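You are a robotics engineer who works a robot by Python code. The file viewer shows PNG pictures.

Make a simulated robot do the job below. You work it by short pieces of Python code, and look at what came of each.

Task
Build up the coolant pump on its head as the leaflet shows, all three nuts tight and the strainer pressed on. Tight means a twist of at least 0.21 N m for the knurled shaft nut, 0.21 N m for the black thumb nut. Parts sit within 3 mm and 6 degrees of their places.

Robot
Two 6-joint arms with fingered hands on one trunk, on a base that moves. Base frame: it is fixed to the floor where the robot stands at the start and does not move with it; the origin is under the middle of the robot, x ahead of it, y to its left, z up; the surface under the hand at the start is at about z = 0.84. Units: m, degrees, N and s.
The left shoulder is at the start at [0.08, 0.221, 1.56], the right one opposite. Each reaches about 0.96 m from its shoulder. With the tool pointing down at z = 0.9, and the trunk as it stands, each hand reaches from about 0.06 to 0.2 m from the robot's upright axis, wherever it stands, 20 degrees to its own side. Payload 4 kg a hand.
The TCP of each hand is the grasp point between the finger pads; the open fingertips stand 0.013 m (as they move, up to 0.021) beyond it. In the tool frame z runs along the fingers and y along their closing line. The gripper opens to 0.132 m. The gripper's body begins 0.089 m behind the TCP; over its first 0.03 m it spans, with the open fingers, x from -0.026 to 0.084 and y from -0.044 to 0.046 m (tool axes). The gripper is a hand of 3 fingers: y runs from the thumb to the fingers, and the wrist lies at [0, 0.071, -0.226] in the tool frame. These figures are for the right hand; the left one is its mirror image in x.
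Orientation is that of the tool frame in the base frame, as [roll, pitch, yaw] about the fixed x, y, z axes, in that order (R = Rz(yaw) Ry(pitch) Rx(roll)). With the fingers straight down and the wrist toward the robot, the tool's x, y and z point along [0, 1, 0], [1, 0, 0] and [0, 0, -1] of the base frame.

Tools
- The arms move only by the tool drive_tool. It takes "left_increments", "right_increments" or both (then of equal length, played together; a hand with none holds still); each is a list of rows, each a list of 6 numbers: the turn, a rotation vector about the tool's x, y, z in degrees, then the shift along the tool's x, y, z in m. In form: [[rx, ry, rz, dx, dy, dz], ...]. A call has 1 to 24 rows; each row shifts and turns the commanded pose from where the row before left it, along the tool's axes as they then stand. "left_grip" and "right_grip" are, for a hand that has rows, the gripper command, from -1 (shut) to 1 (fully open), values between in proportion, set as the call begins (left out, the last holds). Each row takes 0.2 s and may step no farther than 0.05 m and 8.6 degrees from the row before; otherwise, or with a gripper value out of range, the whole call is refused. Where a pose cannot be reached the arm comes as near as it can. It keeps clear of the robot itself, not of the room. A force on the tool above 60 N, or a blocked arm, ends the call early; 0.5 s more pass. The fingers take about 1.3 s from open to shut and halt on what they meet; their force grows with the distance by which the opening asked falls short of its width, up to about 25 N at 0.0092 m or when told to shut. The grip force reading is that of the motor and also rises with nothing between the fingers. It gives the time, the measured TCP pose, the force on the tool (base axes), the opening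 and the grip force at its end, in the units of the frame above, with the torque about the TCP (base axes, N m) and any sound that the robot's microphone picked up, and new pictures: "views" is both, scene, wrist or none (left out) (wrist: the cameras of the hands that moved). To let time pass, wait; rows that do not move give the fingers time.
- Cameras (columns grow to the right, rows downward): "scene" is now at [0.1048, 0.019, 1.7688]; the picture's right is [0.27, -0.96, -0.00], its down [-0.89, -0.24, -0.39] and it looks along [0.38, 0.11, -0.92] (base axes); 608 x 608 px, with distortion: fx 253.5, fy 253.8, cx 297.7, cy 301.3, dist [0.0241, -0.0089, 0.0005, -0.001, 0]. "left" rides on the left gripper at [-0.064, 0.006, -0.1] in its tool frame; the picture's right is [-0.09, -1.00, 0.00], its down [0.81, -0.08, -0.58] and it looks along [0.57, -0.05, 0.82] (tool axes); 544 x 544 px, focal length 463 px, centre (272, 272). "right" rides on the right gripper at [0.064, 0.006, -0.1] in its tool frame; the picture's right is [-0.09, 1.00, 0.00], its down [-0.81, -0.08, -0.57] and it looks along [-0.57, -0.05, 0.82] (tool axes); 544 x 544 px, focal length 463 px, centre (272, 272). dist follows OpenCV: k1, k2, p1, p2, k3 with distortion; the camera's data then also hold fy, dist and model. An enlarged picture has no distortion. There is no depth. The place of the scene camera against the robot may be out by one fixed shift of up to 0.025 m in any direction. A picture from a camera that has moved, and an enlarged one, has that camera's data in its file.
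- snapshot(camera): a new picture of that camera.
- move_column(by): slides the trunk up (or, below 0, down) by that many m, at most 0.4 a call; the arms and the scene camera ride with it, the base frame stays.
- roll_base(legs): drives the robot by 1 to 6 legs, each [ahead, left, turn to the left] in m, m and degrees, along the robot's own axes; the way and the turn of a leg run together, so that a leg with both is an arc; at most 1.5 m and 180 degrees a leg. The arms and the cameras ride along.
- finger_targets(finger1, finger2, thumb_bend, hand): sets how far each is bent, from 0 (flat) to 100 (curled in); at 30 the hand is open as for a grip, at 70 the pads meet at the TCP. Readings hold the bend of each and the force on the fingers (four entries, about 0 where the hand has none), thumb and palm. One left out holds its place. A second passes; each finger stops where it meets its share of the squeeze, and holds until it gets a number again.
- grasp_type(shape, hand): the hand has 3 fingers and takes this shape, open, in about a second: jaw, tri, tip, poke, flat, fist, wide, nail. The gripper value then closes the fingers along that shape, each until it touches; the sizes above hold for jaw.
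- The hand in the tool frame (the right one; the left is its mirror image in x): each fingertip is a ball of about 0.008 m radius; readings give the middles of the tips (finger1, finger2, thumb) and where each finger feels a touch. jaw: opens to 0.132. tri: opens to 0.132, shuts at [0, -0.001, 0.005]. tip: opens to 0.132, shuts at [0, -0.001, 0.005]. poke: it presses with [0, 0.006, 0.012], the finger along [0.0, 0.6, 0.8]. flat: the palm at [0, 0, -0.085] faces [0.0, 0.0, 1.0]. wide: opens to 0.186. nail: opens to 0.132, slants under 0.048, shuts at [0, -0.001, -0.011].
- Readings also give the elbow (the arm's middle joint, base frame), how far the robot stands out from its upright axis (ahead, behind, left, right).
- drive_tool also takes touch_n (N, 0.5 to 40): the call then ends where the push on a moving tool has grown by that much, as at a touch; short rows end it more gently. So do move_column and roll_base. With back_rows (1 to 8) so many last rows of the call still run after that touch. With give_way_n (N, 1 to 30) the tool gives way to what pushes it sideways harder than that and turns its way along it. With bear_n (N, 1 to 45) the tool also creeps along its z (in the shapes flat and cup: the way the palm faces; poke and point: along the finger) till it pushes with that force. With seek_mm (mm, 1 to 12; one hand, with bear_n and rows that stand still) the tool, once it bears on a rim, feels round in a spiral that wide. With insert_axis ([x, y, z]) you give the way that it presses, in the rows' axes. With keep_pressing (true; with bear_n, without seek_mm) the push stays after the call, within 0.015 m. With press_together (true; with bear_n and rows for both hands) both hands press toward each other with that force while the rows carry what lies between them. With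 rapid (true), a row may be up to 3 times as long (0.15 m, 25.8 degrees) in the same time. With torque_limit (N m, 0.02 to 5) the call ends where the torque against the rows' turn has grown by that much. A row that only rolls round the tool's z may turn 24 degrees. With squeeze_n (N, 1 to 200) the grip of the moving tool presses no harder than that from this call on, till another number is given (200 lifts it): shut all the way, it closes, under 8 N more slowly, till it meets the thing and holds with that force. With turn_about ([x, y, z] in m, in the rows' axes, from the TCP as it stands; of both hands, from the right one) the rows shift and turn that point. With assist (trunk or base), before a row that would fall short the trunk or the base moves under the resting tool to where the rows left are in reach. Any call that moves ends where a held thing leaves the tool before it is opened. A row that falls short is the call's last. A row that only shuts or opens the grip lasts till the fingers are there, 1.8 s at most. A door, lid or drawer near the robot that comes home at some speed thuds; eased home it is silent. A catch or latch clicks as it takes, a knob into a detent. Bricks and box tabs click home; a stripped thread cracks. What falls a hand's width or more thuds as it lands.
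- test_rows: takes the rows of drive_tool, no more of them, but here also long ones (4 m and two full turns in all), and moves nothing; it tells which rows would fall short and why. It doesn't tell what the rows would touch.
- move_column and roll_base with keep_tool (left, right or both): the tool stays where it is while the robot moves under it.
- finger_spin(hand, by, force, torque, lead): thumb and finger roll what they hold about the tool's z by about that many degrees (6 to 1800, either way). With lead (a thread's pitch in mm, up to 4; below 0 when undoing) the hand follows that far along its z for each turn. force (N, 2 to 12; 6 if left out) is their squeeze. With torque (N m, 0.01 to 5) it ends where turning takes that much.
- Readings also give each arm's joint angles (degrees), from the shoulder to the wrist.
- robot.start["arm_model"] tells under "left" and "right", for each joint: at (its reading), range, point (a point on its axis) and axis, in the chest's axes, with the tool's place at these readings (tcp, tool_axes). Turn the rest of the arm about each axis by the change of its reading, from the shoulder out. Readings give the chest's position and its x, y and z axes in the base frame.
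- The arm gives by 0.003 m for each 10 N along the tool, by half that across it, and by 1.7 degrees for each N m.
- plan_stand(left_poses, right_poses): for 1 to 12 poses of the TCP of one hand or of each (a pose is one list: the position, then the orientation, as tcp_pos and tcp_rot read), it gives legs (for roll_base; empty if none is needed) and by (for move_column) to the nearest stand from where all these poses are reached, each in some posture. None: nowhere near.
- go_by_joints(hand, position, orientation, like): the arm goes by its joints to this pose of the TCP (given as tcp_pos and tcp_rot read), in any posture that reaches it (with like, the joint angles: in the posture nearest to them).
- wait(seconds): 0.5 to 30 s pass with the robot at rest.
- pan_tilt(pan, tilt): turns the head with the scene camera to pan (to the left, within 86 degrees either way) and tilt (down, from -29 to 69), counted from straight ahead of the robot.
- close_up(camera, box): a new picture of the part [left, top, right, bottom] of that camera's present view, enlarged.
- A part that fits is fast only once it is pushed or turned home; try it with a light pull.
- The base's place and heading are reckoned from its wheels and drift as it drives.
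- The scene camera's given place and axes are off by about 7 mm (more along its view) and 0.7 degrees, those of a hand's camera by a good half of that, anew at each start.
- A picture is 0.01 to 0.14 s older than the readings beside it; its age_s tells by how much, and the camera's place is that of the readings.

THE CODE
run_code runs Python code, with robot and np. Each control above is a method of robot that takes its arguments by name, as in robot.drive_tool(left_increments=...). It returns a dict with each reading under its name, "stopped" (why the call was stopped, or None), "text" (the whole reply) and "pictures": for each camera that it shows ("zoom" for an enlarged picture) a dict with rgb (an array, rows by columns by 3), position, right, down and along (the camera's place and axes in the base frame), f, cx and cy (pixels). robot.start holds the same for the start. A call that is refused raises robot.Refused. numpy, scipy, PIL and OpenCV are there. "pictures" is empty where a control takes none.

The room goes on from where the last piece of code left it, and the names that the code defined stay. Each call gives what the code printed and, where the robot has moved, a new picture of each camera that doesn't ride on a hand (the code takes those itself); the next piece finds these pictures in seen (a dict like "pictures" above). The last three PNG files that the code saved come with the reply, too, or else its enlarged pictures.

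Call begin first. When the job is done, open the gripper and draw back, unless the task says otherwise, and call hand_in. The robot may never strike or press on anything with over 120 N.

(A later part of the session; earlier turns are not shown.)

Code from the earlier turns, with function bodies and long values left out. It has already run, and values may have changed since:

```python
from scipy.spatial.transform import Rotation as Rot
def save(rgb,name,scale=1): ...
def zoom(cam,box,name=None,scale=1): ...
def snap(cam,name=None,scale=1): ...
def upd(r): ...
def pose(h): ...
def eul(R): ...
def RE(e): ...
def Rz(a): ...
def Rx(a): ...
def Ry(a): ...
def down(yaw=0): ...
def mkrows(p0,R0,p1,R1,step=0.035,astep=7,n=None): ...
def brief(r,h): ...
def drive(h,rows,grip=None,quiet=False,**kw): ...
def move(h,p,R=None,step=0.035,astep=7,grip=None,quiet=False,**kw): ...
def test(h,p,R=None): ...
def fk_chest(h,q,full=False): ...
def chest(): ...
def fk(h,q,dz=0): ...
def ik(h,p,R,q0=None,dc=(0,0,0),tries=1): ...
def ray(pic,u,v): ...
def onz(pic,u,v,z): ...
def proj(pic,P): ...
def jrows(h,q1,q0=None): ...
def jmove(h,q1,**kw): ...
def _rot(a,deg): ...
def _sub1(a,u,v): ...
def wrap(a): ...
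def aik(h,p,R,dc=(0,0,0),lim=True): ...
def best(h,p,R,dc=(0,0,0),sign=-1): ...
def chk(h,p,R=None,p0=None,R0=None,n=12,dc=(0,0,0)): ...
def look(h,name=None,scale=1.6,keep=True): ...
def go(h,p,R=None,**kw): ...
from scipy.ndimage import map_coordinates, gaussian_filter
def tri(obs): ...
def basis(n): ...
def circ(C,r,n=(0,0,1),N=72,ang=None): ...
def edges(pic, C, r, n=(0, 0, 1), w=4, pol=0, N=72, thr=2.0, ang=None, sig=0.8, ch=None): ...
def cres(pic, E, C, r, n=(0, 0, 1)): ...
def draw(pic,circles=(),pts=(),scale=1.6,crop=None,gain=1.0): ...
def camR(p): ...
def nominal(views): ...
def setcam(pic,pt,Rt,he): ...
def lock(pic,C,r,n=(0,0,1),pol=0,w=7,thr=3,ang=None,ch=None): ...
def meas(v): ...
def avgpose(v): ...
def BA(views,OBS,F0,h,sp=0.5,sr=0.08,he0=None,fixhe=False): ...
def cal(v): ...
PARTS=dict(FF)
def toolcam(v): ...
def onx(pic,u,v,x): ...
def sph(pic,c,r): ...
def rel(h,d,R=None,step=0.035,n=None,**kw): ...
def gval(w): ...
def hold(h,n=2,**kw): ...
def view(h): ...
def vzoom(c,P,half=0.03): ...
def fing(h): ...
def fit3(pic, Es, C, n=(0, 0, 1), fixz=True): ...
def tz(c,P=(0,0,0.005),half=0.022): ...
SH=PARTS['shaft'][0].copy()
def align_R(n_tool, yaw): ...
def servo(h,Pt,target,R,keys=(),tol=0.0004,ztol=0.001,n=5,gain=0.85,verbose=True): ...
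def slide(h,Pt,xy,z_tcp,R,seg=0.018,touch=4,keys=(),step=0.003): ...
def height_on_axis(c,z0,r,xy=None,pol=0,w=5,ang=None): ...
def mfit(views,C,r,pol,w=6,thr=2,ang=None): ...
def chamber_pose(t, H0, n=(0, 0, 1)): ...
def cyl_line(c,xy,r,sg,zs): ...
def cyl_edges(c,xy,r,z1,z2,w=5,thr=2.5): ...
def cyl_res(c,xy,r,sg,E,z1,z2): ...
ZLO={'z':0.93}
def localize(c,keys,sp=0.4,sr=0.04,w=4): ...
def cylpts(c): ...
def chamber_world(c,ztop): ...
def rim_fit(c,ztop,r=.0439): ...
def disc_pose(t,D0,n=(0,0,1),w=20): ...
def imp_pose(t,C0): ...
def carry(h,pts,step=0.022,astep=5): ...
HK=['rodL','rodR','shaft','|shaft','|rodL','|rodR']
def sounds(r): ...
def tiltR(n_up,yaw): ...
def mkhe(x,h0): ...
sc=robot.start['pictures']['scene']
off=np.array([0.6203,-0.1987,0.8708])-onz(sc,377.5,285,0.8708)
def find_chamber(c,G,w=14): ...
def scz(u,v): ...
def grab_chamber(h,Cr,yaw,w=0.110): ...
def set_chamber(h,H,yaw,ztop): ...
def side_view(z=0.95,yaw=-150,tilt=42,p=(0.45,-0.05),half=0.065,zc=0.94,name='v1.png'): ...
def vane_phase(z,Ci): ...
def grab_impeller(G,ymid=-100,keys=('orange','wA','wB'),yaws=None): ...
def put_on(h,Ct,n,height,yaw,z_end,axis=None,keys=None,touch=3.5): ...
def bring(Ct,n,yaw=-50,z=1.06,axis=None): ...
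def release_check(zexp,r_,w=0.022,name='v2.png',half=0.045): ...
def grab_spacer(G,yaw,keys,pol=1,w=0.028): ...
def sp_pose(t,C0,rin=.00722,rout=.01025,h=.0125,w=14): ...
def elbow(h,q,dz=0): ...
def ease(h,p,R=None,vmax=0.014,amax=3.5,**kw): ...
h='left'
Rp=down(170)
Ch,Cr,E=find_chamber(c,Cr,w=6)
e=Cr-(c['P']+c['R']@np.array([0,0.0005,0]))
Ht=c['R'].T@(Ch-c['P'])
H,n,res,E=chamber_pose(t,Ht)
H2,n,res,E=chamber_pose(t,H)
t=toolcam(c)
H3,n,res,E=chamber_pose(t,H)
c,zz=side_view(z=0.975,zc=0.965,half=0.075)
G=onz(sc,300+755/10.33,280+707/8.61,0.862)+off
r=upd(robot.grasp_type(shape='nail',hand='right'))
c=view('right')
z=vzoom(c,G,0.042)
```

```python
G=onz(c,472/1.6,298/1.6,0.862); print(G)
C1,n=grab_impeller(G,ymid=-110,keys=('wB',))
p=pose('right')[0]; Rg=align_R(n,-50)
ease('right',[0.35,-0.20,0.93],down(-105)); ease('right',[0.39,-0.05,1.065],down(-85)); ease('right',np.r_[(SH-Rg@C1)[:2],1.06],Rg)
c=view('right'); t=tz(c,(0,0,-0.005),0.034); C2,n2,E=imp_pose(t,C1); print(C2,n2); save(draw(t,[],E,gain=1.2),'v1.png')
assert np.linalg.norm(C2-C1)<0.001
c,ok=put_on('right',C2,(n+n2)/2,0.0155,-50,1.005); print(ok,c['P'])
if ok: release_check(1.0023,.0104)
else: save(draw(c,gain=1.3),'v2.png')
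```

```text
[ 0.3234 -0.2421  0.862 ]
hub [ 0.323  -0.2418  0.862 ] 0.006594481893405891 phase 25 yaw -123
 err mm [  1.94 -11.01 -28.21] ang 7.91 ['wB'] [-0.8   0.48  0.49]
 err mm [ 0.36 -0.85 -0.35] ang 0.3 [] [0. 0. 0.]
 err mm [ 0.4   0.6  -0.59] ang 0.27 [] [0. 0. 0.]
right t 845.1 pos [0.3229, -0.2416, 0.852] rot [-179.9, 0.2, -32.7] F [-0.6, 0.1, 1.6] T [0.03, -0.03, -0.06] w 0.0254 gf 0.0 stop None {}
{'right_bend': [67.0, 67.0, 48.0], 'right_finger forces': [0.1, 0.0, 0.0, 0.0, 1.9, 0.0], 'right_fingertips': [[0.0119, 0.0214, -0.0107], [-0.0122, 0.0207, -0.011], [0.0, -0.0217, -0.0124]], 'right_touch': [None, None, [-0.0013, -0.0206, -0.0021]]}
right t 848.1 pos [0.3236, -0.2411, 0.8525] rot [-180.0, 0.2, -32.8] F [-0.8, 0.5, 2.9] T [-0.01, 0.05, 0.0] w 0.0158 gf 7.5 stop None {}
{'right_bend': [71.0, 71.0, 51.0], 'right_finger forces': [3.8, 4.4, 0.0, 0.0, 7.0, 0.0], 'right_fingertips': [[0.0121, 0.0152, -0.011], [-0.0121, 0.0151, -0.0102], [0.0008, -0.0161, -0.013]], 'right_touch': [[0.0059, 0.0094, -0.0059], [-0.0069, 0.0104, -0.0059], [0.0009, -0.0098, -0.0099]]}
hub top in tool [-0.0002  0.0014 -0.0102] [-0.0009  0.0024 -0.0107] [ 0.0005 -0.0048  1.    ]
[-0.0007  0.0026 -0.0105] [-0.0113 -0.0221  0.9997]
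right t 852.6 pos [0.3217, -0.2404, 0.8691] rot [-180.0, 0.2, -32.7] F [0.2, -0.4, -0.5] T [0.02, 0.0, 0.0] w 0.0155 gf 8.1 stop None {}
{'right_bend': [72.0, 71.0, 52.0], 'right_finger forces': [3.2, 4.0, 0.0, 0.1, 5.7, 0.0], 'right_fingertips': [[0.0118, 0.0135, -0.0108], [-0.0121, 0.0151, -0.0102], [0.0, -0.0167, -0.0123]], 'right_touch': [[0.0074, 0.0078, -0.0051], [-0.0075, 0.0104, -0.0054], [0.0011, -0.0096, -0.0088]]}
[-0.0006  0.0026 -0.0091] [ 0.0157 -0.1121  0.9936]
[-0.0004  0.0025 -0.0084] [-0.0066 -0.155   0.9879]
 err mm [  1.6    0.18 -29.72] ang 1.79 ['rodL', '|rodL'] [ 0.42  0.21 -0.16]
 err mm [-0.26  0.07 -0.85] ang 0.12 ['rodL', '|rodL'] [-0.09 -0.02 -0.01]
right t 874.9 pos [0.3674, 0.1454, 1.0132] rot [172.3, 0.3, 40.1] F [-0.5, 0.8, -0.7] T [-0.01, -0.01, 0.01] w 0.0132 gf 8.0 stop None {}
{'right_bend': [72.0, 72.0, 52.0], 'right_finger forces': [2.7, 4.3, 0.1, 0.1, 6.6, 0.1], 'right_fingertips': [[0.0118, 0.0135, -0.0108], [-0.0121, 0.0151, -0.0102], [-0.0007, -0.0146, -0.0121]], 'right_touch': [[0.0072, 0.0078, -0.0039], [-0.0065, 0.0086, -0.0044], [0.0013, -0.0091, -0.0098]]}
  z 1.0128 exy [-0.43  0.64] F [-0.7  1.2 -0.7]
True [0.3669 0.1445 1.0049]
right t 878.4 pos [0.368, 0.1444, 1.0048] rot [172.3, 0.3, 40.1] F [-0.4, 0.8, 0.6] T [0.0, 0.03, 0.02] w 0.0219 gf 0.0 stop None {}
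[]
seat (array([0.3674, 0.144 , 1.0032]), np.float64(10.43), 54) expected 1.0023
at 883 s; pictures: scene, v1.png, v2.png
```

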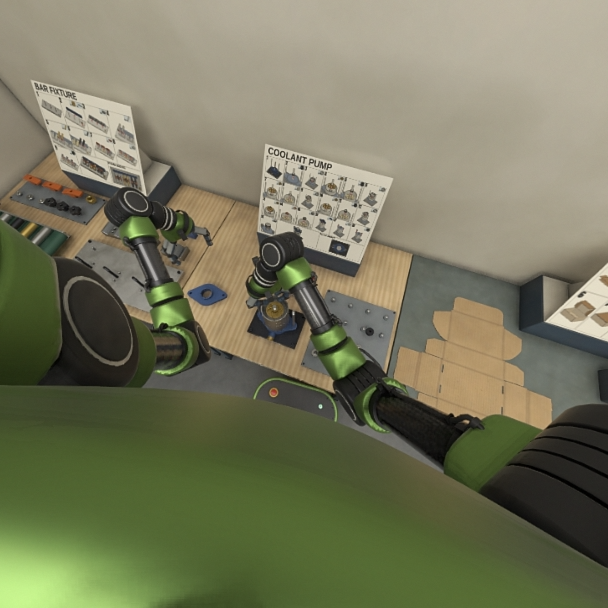

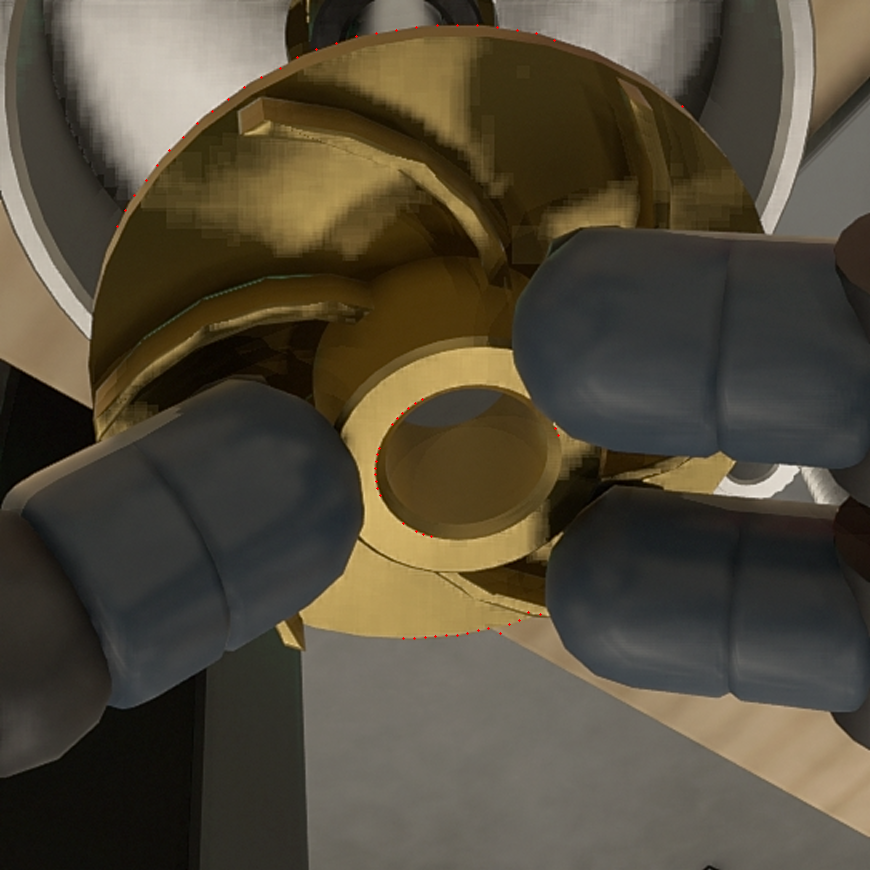

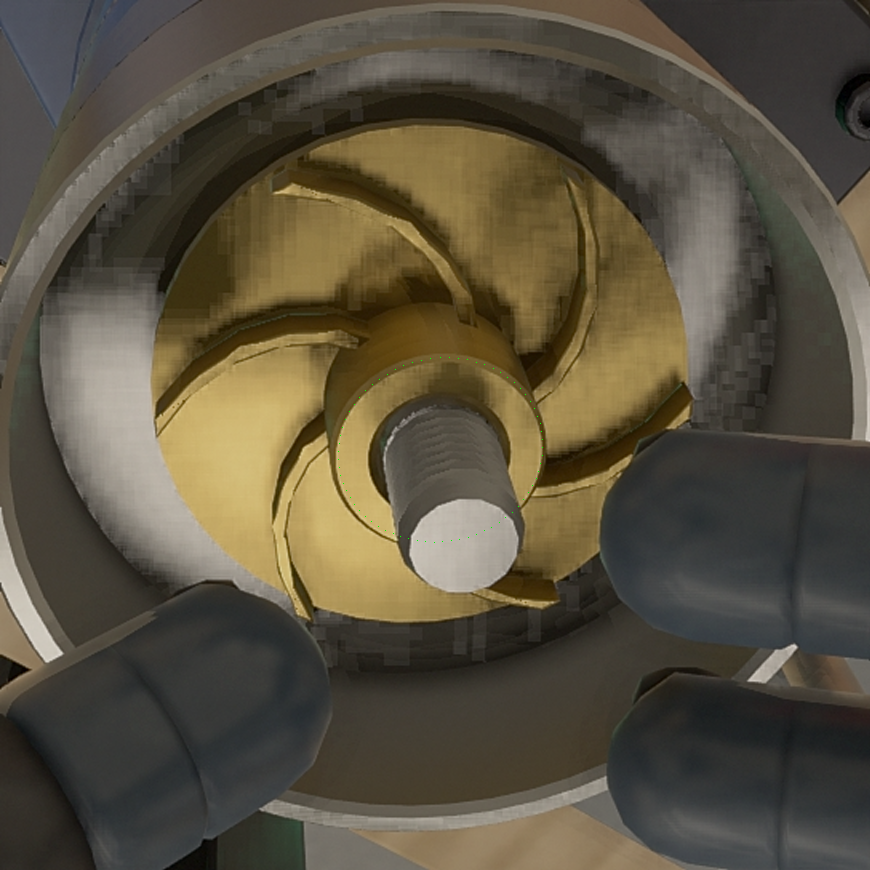

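```python
go('right',[0.39,-0.02,1.06],down(-85),quiet=True)
r=upd(robot.grasp_type(shape='tip',hand='right')); hold('right',2,grip=gval(0.033),quiet=True)
G=PARTS['orange'][0].copy(); Rp=down(-95)
go('right',G+[0,0,0.035],Rp,quiet=True)
c=localize(view('right'),('orange','snut','wA')); z=vzoom(c,G,0.02); im1=draw(z,[PARTS['orange'],(G,.0065),(G-[0,0,.0025],.0134)],gain=1.2)
c=servo('right',[0,0.0012,0],G+[0,0,0.020],Rp,('orange','snut'),tol=0.0006,n=3)
r=rel('right',[0,0,-0.011],step=0.003,touch_n=2.5,quiet=True)
if not r['stopped']: r=rel('right',[0,0,-0.010],step=0.0008,touch_n=2.5)
fing('right')
c=view('right'); print(c['R'].T@(G-c['P'])); save(np.hstack([im1,draw(tz(c,half=0.028),gain=1.3)]),'v1.png')
```

```text
err mm [ -0.45   0.31 -13.6 ] ang 0.2 ['orange', 'snut'] [ 0.38  0.09 -0.29]
 err mm [0.13 0.59 0.37] ang 0.19 ['orange', 'snut'] [-0.28  0.01  0.18]
right t 896.2 pos [0.3682, -0.0267, 0.8619] rot [-179.9, -0.1, -4.8] F [0.0, 1.0, 2.0] T [0.04, 0.02, 0.0] w 0.0343 gf 0.1 stop stopped in row 12 (right hand): the force on the tool changed by as much as was asked; the commanded pose now lies on the row's line, as far along as the tool got {}
{'right_bend': [60.0, 60.0, 60.0], 'right_finger forces': [0.0, 0.0, 0.0, 0.0, 1.7, 0.1], 'right_fingertips': [[0.0118, 0.0241, 0.0047], [-0.0122, 0.0237, 0.0051], [-0.0001, -0.0259, 0.0041]], 'right_touch': [None, None, [-0.0018, -0.0281, 0.0143]]}
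[-0.0002  0.0001  0.0031]
at 897 s; pictures: scene, v1.png
```

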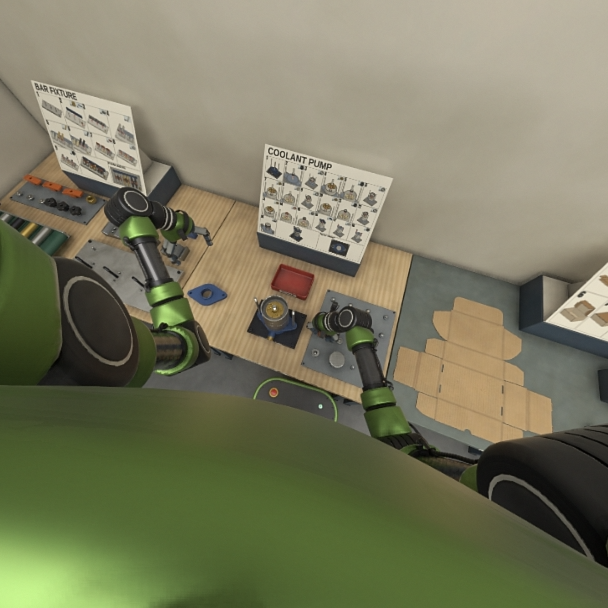

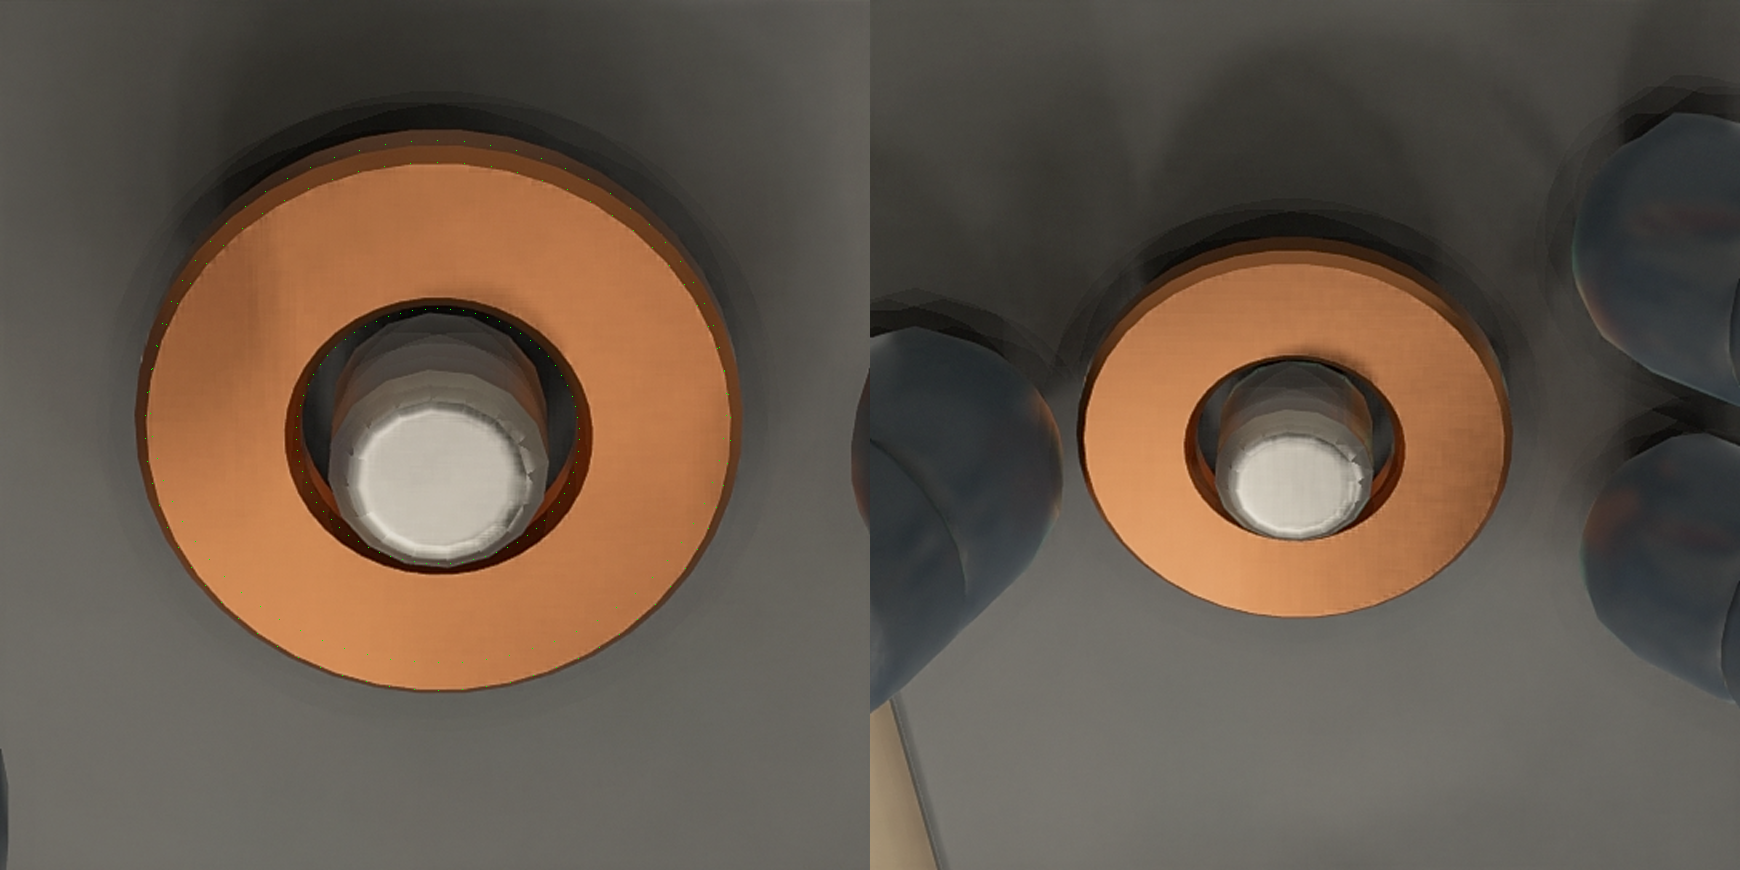

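```python
drive('right',[[0,0,0,0,-0.001,-0.0002]],quiet=True)
r=hold('right',2,grip=-1,squeeze_n=4,quiet=True); r=hold('right',2); fing('right')
def washer_pose(t,C0,ro,rin,w=16,ch=None):
    n=np.array([0,0,1.]); C=np.array(C0,float)
    Ao=np.r_[-72:10:3,165:200:3,-178:-118:3] if t['hand']=='right' else None
    for ww in(w,7,3):
        Eo=edges(t,C,ro,n,w=ww,pol=-1,thr=3,ang=Ao,ch=ch); Ei=edges(t,C,rin,n,w=ww,pol=1,thr=3,ch=ch)
        C,n2,res=fit3(t,[(Eo,ro,0),(Ei,rin,0)],C,n,fixz=ww>10)
        if ww<10: n=n2
    print('  washer',C,n,len(Eo),len(Ei),round(res,2)); return C,n,np.vstack([Eo,Ei])
c=view('right'); t=tz(c); Cq,n,E=washer_pose(t,c['R'].T@(G-c['P'])+[0,0.0008,0],.01343,.007)
r=rel('right',[0,0,0.008],step=0.002); r=upd(robot.wait(seconds=1)); fing('right')
c=view('right'); t=tz(c); C1,n,E=washer_pose(t,Cq,.01343,.007); save(draw(t,[],E,gain=1.3),'v1.png')
```

```text
right t 899.1 pos [0.3685, -0.0257, 0.8629] rot [-180.0, -0.1, -4.8] F [0.0, 1.8, 2.3] T [0.07, 0.02, 0.0] w 0.0202 gf 4.1 stop None {}
{'right_bend': [63.0, 64.0, 64.0], 'right_finger forces': [2.0, 1.6, 0.0, 0.0, 7.1, 0.1], 'right_fingertips': [[0.0126, 0.0197, 0.0061], [-0.0121, 0.0186, 0.0047], [0.0007, -0.0188, 0.0036]], 'right_touch': [[0.009, 0.0135, 0.0059], [-0.0064, 0.0142, 0.005], [0.0005, -0.0148, 0.0079]]}
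  washer [0.0008 0.0031 0.0035] [ 0.0068 -0.0176  0.9998] 60 62 0.34
right t 901.8 pos [0.369, -0.0268, 0.8688] rot [179.9, -0.1, -4.9] F [-0.3, 0.0, -0.4] T [0.01, -0.03, 0.01] w 0.0202 gf 4.3 stop None {}
{'right_bend': [63.0, 63.0, 65.0], 'right_finger forces': [3.0, 2.0, 0.1, 0.0, 4.8, 0.0], 'right_fingertips': [[0.0119, 0.0191, 0.0056], [-0.0121, 0.0186, 0.0047], [-0.0006, -0.0178, 0.0036]], 'right_touch': [[0.0086, 0.0137, 0.0061], [-0.0071, 0.014, 0.0045], [-0.0001, -0.0109, 0.0039]]}
  washer [0.0009 0.0035 0.0034] [ 0.0275 -0.0117  0.9996] 60 71 0.5
at 903 s; pictures: scene, v1.png
```

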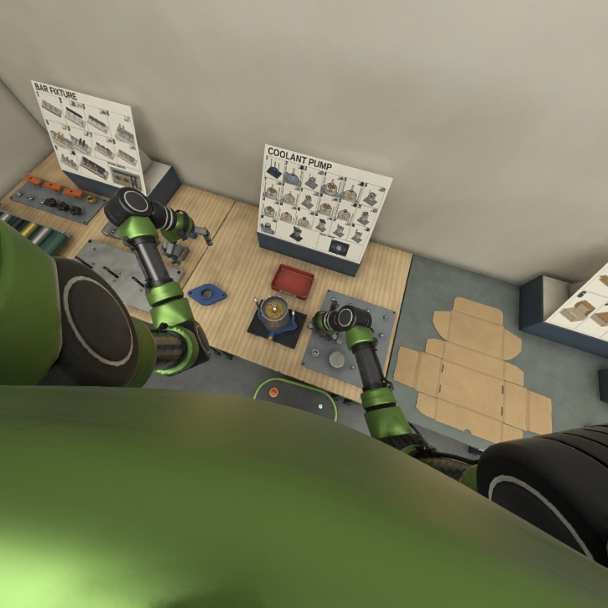

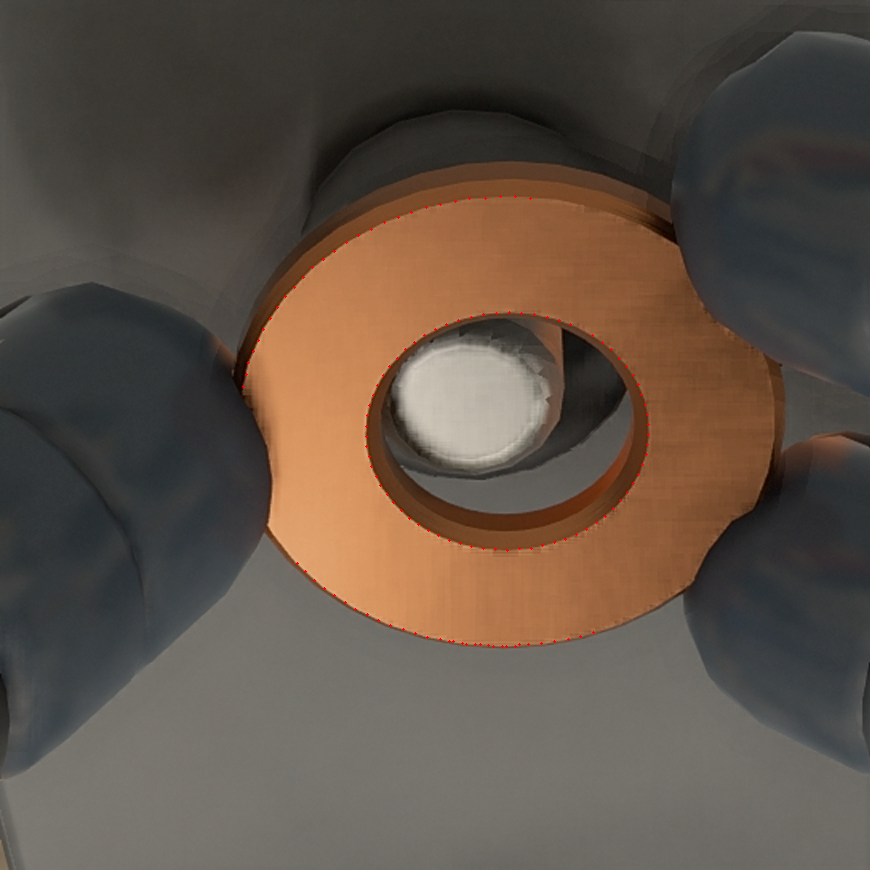

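```python
Rg=align_R(n,-50)
ease('right',[0.372,-0.03,0.96]); ease('right',[0.385,-0.01,1.07],down(-85)); ease('right',np.r_[(SH-Rg@C1)[:2],1.062],Rg)
c=view('right'); t=tz(c); C2,n2,E=washer_pose(t,C1,.01343,.007,w=11,ch=(1,0,-1)); save(draw(t,[],E,gain=1.3),'v1.png')
assert np.linalg.norm(C2-C1)<0.0012
c,ok=put_on('right',C2,(n+n2)/2,0.003,-50,1.013,touch=2.2); print(ok,c['P'])
if ok: release_check(1.006,.01343,w=0.029,half=0.03)
else: save(draw(tz(c),gain=1.3),'v2.png')
```

```text
washer [0.0009 0.0035 0.0039] [0.0179 0.0076 0.9998] 60 72 0.44
 err mm [  1.86  -0.14 -30.94] ang 0.65 ['rodL', 'shaft', '|rodL'] [-0.25 -0.02  0.04]
 err mm [-0.07  0.5   0.64] ang 0.3 ['rodL', '|rodL'] [-0.3  -0.76 -0.02]
right t 918.6 pos [0.3656, 0.1449, 1.0237] rot [179.8, 1.4, 39.7] F [-0.7, 0.5, -0.6] T [0.02, -0.03, 0.0] w 0.019 gf 3.7 stop None {}
{'right_bend': [63.0, 64.0, 65.0], 'right_finger forces': [2.6, 1.9, 0.0, 0.1, 4.7, 0.1], 'right_fingertips': [[0.0119, 0.0191, 0.0056], [-0.0121, 0.0186, 0.0047], [0.0003, -0.0176, 0.0051]], 'right_touch': [[0.0085, 0.0134, 0.0051], [-0.0075, 0.0143, 0.0048], [0.0002, -0.012, 0.0052]]}
  z 1.0238 exy [-0.77  0.45] F [-0.9 -0.2 -0.2]
True [0.3651 0.1455 1.0126]
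right t 922.2 pos [0.3655, 0.1452, 1.0133] rot [179.8, 1.4, 39.7] F [-0.5, -0.4, 1.0] T [0.0, -0.04, 0.0] w 0.0305 gf 0.1 stop None {}
[]
seat (array([0.3678, 0.1434, 1.0072]), np.float64(13.34), 60) expected 1.006
at 926 s; pictures: scene, v1.png, v2.png
```

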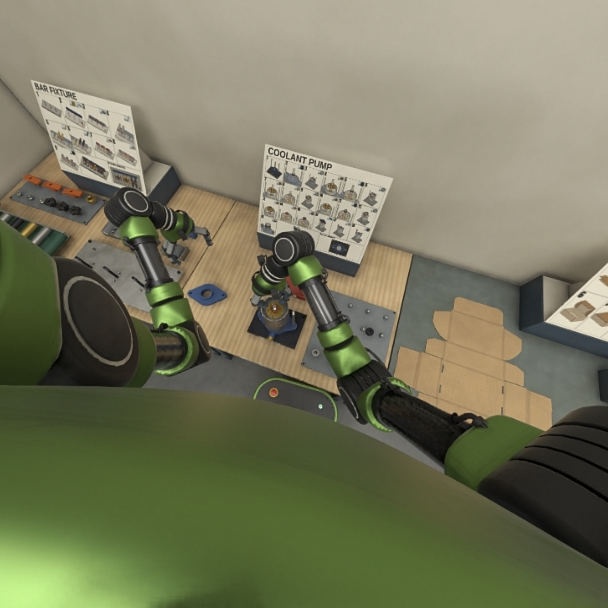

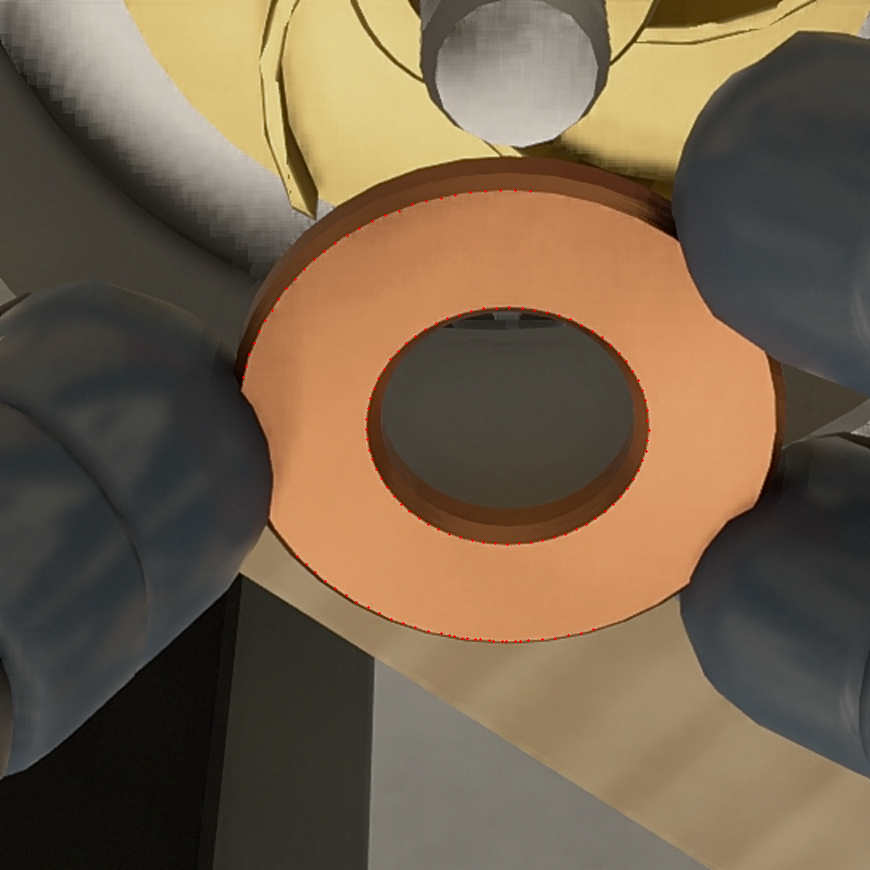

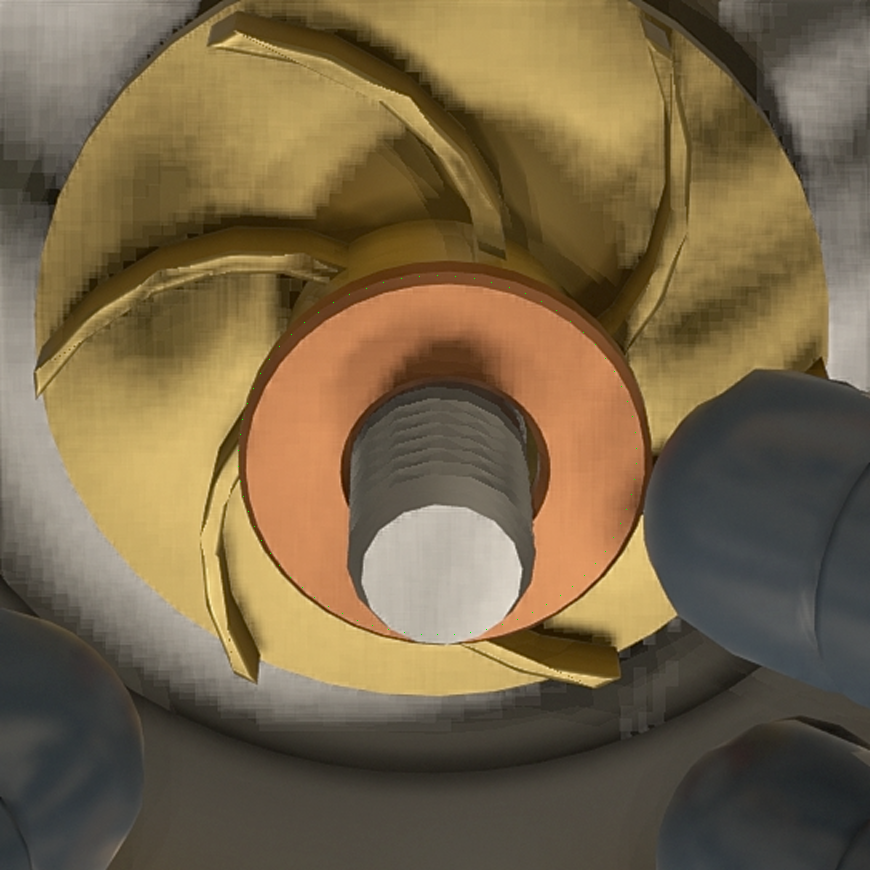

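```python
def pitch(pic,xy,r,z1,z2):
    g=pic['rgb'].astype(float).mean(2); zs=np.linspace(z1,z2,400); out=[]
    d=np.array(xy)-pic['position'][:2]; d/=np.linalg.norm(d); pr=np.array([-d[1],d[0]])
    for k in(-0.8,-0.5,0,0.5,0.8):
        p=np.array(xy)+r*(k*pr-np.sqrt(1-k*k)*d); U=proj(pic,np.c_[np.tile(p,(400,1)),zs]); v=map_coordinates(g,[U[:,1]-.5,U[:,0]-.5],order=1); v=(v-v.mean())*np.hanning(400)
        ps=np.linspace(0.0009,0.003,300); a=[abs((v*np.exp(2j*np.pi*zs/q)).sum()) for q in ps]; out.append(round(ps[int(np.argmax(a))]*1e3,2))
    return out
print('shaft',pitch(zz,SH[:2],.0055,1.0105,1.019),'rodR',pitch(zz,PARTS['rodR'][0][:2],.0035,1.016,1.032),'rodL',pitch(zz,PARTS['rodL'][0][:2],.0035,1.016,1.032))
G=PARTS['snut'][0].copy(); Rp=down(-100)
go('right',[0.34,-0.03,1.06],down(-90),quiet=True)
go('right',G+[0,0,0.035],Rp,grip=gval(0.036),quiet=True)
c=view('right'); z=vzoom(c,G-[0,0,.006],0.022); NV=z
save(draw(z,[(G,.0129),(G,.007),(G-[0,0,.015],.0129)],gain=1.3),'v1.png')
```

```text
shaft [np.float64(2.29), np.float64(2.14), np.float64(2.04), np.float64(1.63), np.float64(1.75)] rodR [np.float64(1.26), np.float64(1.84), np.float64(1.25), np.float64(1.25), np.float64(1.24)] rodL [np.float64(1.25), np.float64(1.24), np.float64(1.37), np.float64(1.36), np.float64(1.25)]
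at 930 s; pictures: scene, v1.png
```

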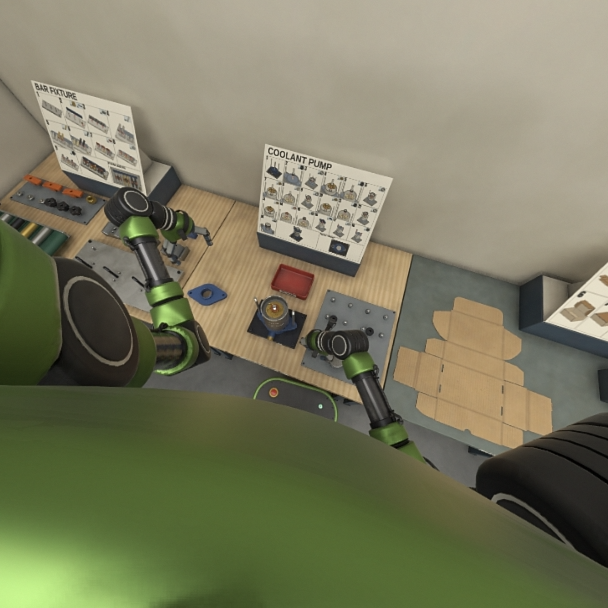

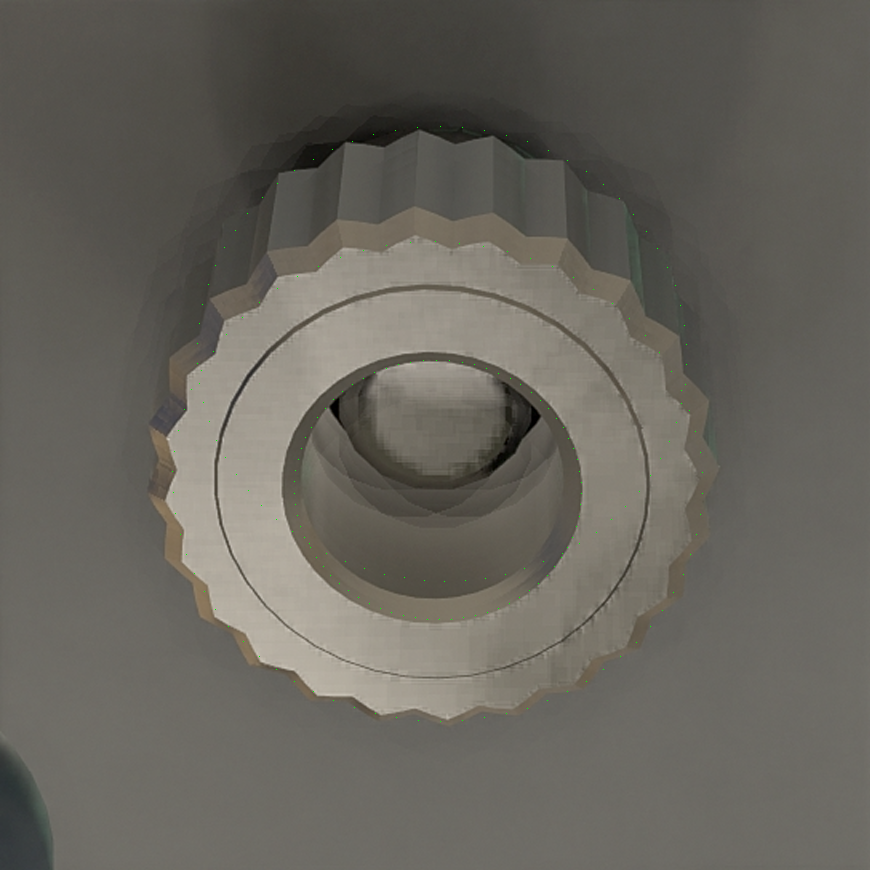

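```python
Cn,rn,E=lock(NV,G,.0073,pol=1,w=16,thr=1.5); print(Cn,rn,len(E))
c=servo('right',[0,0.002,0],Cn+[0,0,0.016],Rp,(),tol=0.0009,n=3)
z=vzoom(c,Cn,0.022); Cn,rn,E=lock(z,Cn,.0073,pol=1,w=16,thr=1.5); print(Cn,rn,len(E))
e=Cn-(c['P']+c['R']@np.array([0,0.002,0])); e[2]=0.8695-c['P'][2]
r=rel('right',e,step=0.003,touch_n=2.5)
r=hold('right',2,grip=-1,squeeze_n=7,quiet=True); r=hold('right',2); fing('right')
def nut_pose(t,C0,rin=.0073,rg=.0104,w=16):
    n=np.array([0,0,1.]); C=np.array(C0,float)
    for ww in(w,7):
        Ei=edges(t,C,rin,n,w=ww,pol=1,thr=1.2); C,_,res=fit3(t,[(Ei,rin,0)],C,n,fixz=True)
    Ei=edges(t,C,rin,n,w=3,pol=1,thr=1.2); C,n,res=fit3(t,[(Ei,rin,0)],C,n,fixz=False)
    print('  nut',C,n,len(Ei),round(res,2)); return C,n,Ei
c=view('right'); t=tz(c,(0,0,0.003),0.024); Ct=c['R'].T@(Cn-c['P']); print(Ct); Cq,n,E=nut_pose(t,Ct,rin=rn)
r=rel('right',[0,0,0.012],step=0.002); r=rel('right',[0,0,0.02],step=0.005); fing('right')
c=view('right'); t=tz(c,(0,0,0.003),0.024); C1,n,E=nut_pose(t,Cq,rin=rn); save(draw(t,[(C1+n*.015,.0129,n)],E,gain=1.3),'v1.png')
```

```text
[ 0.2935 -0.0203  0.8709] 0.007311135027344952 72
 err mm [  1.86   3.28 -16.74] ang 0.27 [] [0. 0. 0.]
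 err mm [ 0.75  1.81 -1.33] ang 0.27 [] [0. 0. 0.]
 err mm [-0.23  0.22  1.05] ang 0.19 [] [0. 0. 0.]
 err mm [-0.05  0.71 -2.  ] ang 0.24 [] [0. 0. 0.]
[ 0.2924 -0.0208  0.8709] 0.007353720098989097 69
right t 936.9 pos [0.2937, -0.0187, 0.87] rot [179.8, 0.0, -9.9] F [0.1, -0.4, 0.5] T [0.02, 0.0, -0.03] w 0.0364 gf 0.0 stop None {}
right t 939.2 pos [0.2938, -0.0186, 0.87] rot [179.8, 0.0, -9.9] F [-0.2, -0.1, 0.7] T [0.01, 0.0, -0.04] w 0.021 gf 6.9 stop None {}
{'right_bend': [64.0, 65.0, 63.0], 'right_finger forces': [3.2, 2.6, 0.1, 0.1, 5.8, 0.0], 'right_fingertips': [[0.0119, 0.0187, 0.0055], [-0.012, 0.0164, 0.0048], [0.0001, -0.0193, 0.004]], 'right_touch': [[0.0089, 0.0124, 0.005], [-0.0076, 0.012, 0.0049], [-0.0006, -0.0128, 0.0043]]}
[-0.0006  0.0026 -0.0011]
  nut [ 0.0003  0.0023 -0.0015] [-0.0138 -0.0157  0.9998] 69 0.13
right t 941.6 pos [0.2928, -0.0182, 0.8802] rot [179.8, 0.0, -9.9] F [-0.4, -0.8, 0.4] T [-0.02, 0.0, -0.01] w 0.0211 gf 7.2 stop None {}
right t 943.0 pos [0.2921, -0.019, 0.9008] rot [179.7, 0.0, -9.9] F [0.3, -0.6, 0.6] T [0.0, 0.02, -0.01] w 0.0211 gf 7.2 stop None {}
{'right_bend': [64.0, 65.0, 63.0], 'right_finger forces': [3.5, 2.8, 0.0, 0.1, 5.9, 0.0], 'right_fingertips': [[0.0119, 0.0187, 0.0055], [-0.012, 0.0164, 0.0048], [0.0001, -0.0193, 0.004]], 'right_touch': [[0.009, 0.0115, 0.0048], [-0.0077, 0.0121, 0.0048], [-0.0005, -0.0128, 0.0034]]}
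  nut [ 0.0002  0.0023 -0.0013] [-0.0292 -0.0167  0.9994] 69 0.12
at 944 s; pictures: scene, v1.png
```

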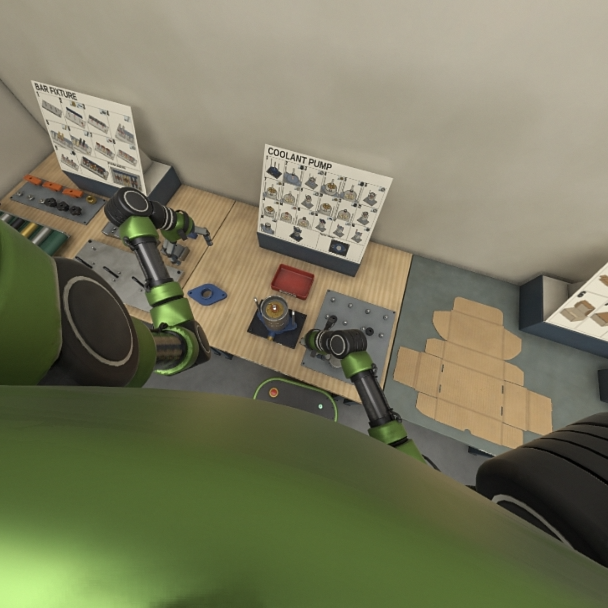

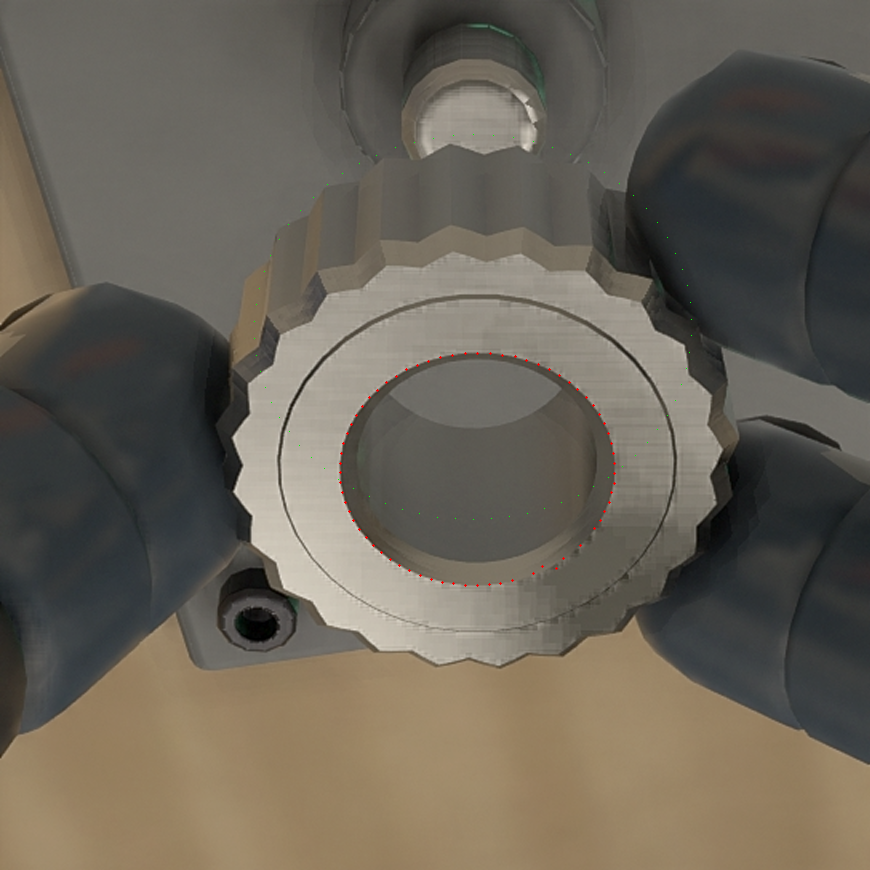

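```python
n=np.array([-0.015,-0.012,1.]); Rg=align_R(n,-60); Pb=C1+n*0.015
ease('right',[0.33,-0.03,0.98]); ease('right',[0.37,-0.01,1.07],down(-85)); ease('right',np.r_[(SH-Rg@Pb)[:2],1.066],Rg)
c=view('right'); t=tz(c,(0,0,0.003),0.024); C2,n2,E=nut_pose(t,C1,rin=rn,w=9)
Pb=C2+n*0.015
c=servo('right',Pb,SH+[0,0,0.003],Rg,HK,tol=0.0005,n=6)
r=rel('right',[0,0,-0.012],step=0.0007,touch_n=3); fing('right')
c=localize(view('right'),HK); print('bottom rel tip',(c['P']+c['R']@Pb-SH)*1e3)
t=tz(c,(0,0,0.003),0.024); C3,n3,E=nut_pose(t,C2,rin=rn,w=9); St=c['R'].T@(SH-c['P'])
save(np.hstack([draw(c,gain=1.3),draw(t,[(St,.005)],E,gain=1.3)]),'v1.png')
```

```text
nut [ 0.0002  0.0024 -0.0013] [-0.0188 -0.0215  0.9996] 70 0.12
 err mm [ -1.16  -0.36 -28.37] ang 0.32 ['rodL', 'shaft', '|rodL'] [-0.6  -0.12 -0.09]
 err mm [-0.4   0.19 -0.12] ang 0.38 ['rodL', '|rodL'] [ 0.42  0.04 -0.22]
right t 959.8 pos [0.3658, 0.1463, 1.0262] rot [179.5, -1.0, 30.3] F [-1.0, -0.9, 0.1] T [-0.01, -0.01, 0.01] w 0.0208 gf 7.0 stop None {}
{'right_bend': [64.0, 65.0, 63.0], 'right_finger forces': [4.1, 2.7, 0.1, 0.0, 5.9, 0.1], 'right_fingertips': [[0.0119, 0.0187, 0.0055], [-0.012, 0.0164, 0.0048], [0.0001, -0.0193, 0.004]], 'right_touch': [[0.0092, 0.0126, 0.0055], [-0.0074, 0.012, 0.0043], [-0.0013, -0.0115, 0.0037]]}
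bottom rel tip [-0.3192 -0.0574 -9.4453]
  nut [ 0.0001  0.0025 -0.0012] [-0.0241 -0.0239  0.9994] 68 0.1
at 960 s; pictures: scene, v1.png
```

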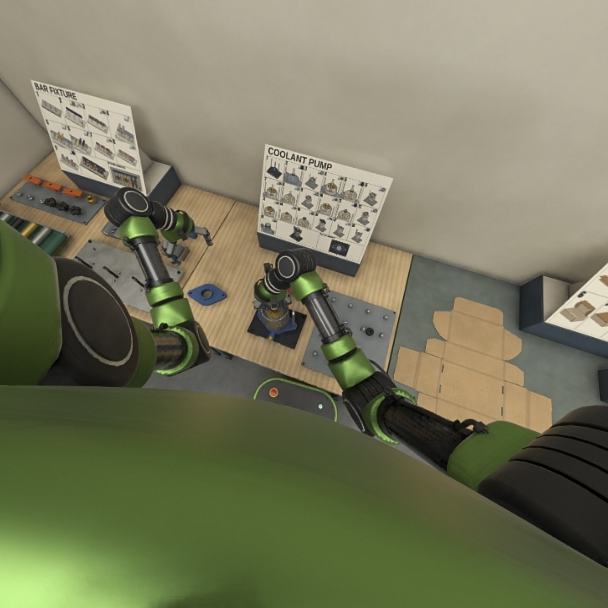

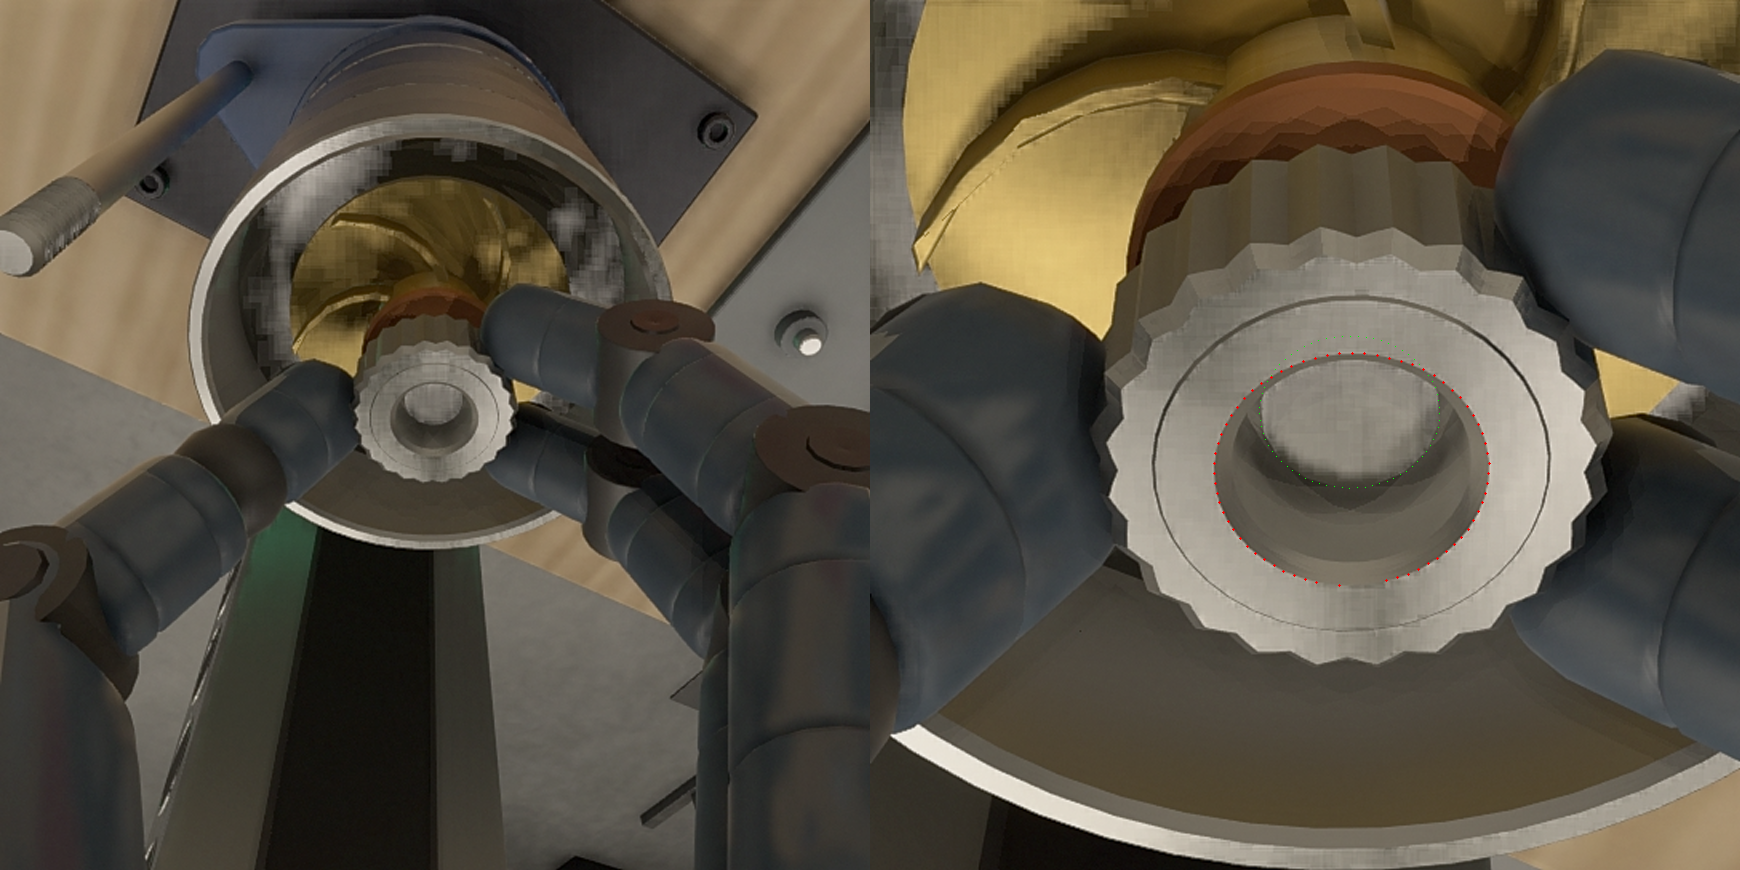

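```python
r=rel('right',[0,0,-0.007],step=0.0005,touch_n=3); fing('right')
def nut_state(axis=None,rin=.00735,guess=None,keys=None,name='v1.png',half=0.024):
    axis=SH if axis is None else axis
    c=localize(view('right'),HK if keys is None else keys); g=np.r_[axis[:2],guess if guess else c['P'][2]+0.001]
    z=vzoom(c,g-[0,0,0.004],half); res=None
    C,rr,E=lock(z,g,rin,pol=1,w=18,thr=1.2)
    if C is not None:
        o=z['position']; d=C-o; k=((axis[:2]-o[:2])@d[:2])/(d[:2]@d[:2]); X=o+k*d; print('nut top',X,'r',round(rr*k*1e3,2),len(E),'tcp',c['P'],c['used']); res=X
    save(draw(z,[],E if E is not None else (),gain=1.3),name); return res,c,z
X,c,z=nut_state()
```

```text
right t 961.9 pos [0.3659, 0.1458, 1.0235] rot [179.5, -1.0, 30.3] F [-1.7, 0.2, 0.5] T [-0.02, 0.0, -0.01] w 0.0209 gf 7.2 stop stopped in row 5 (right hand): the force on the tool changed by as much as was asked; the commanded pose now lies on the row's line, as far along as the tool got {}
{'right_bend': [64.0, 65.0, 63.0], 'right_finger forces': [3.7, 2.6, 0.0, 0.0, 6.6, 0.1], 'right_fingertips': [[0.0119, 0.0187, 0.0055], [-0.012, 0.0164, 0.0048], [0.0001, -0.0193, 0.004]], 'right_touch': [[0.01, 0.0115, 0.0047], [-0.0081, 0.0125, 0.0053], [-0.0006, -0.013, 0.004]]}
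nut top [0.3675 0.1439 1.0264] r 7.26 72 tcp [0.3657 0.1454 1.0238] ['shaft', '|rodL']
at 962 s; pictures: scene, v1.png
```

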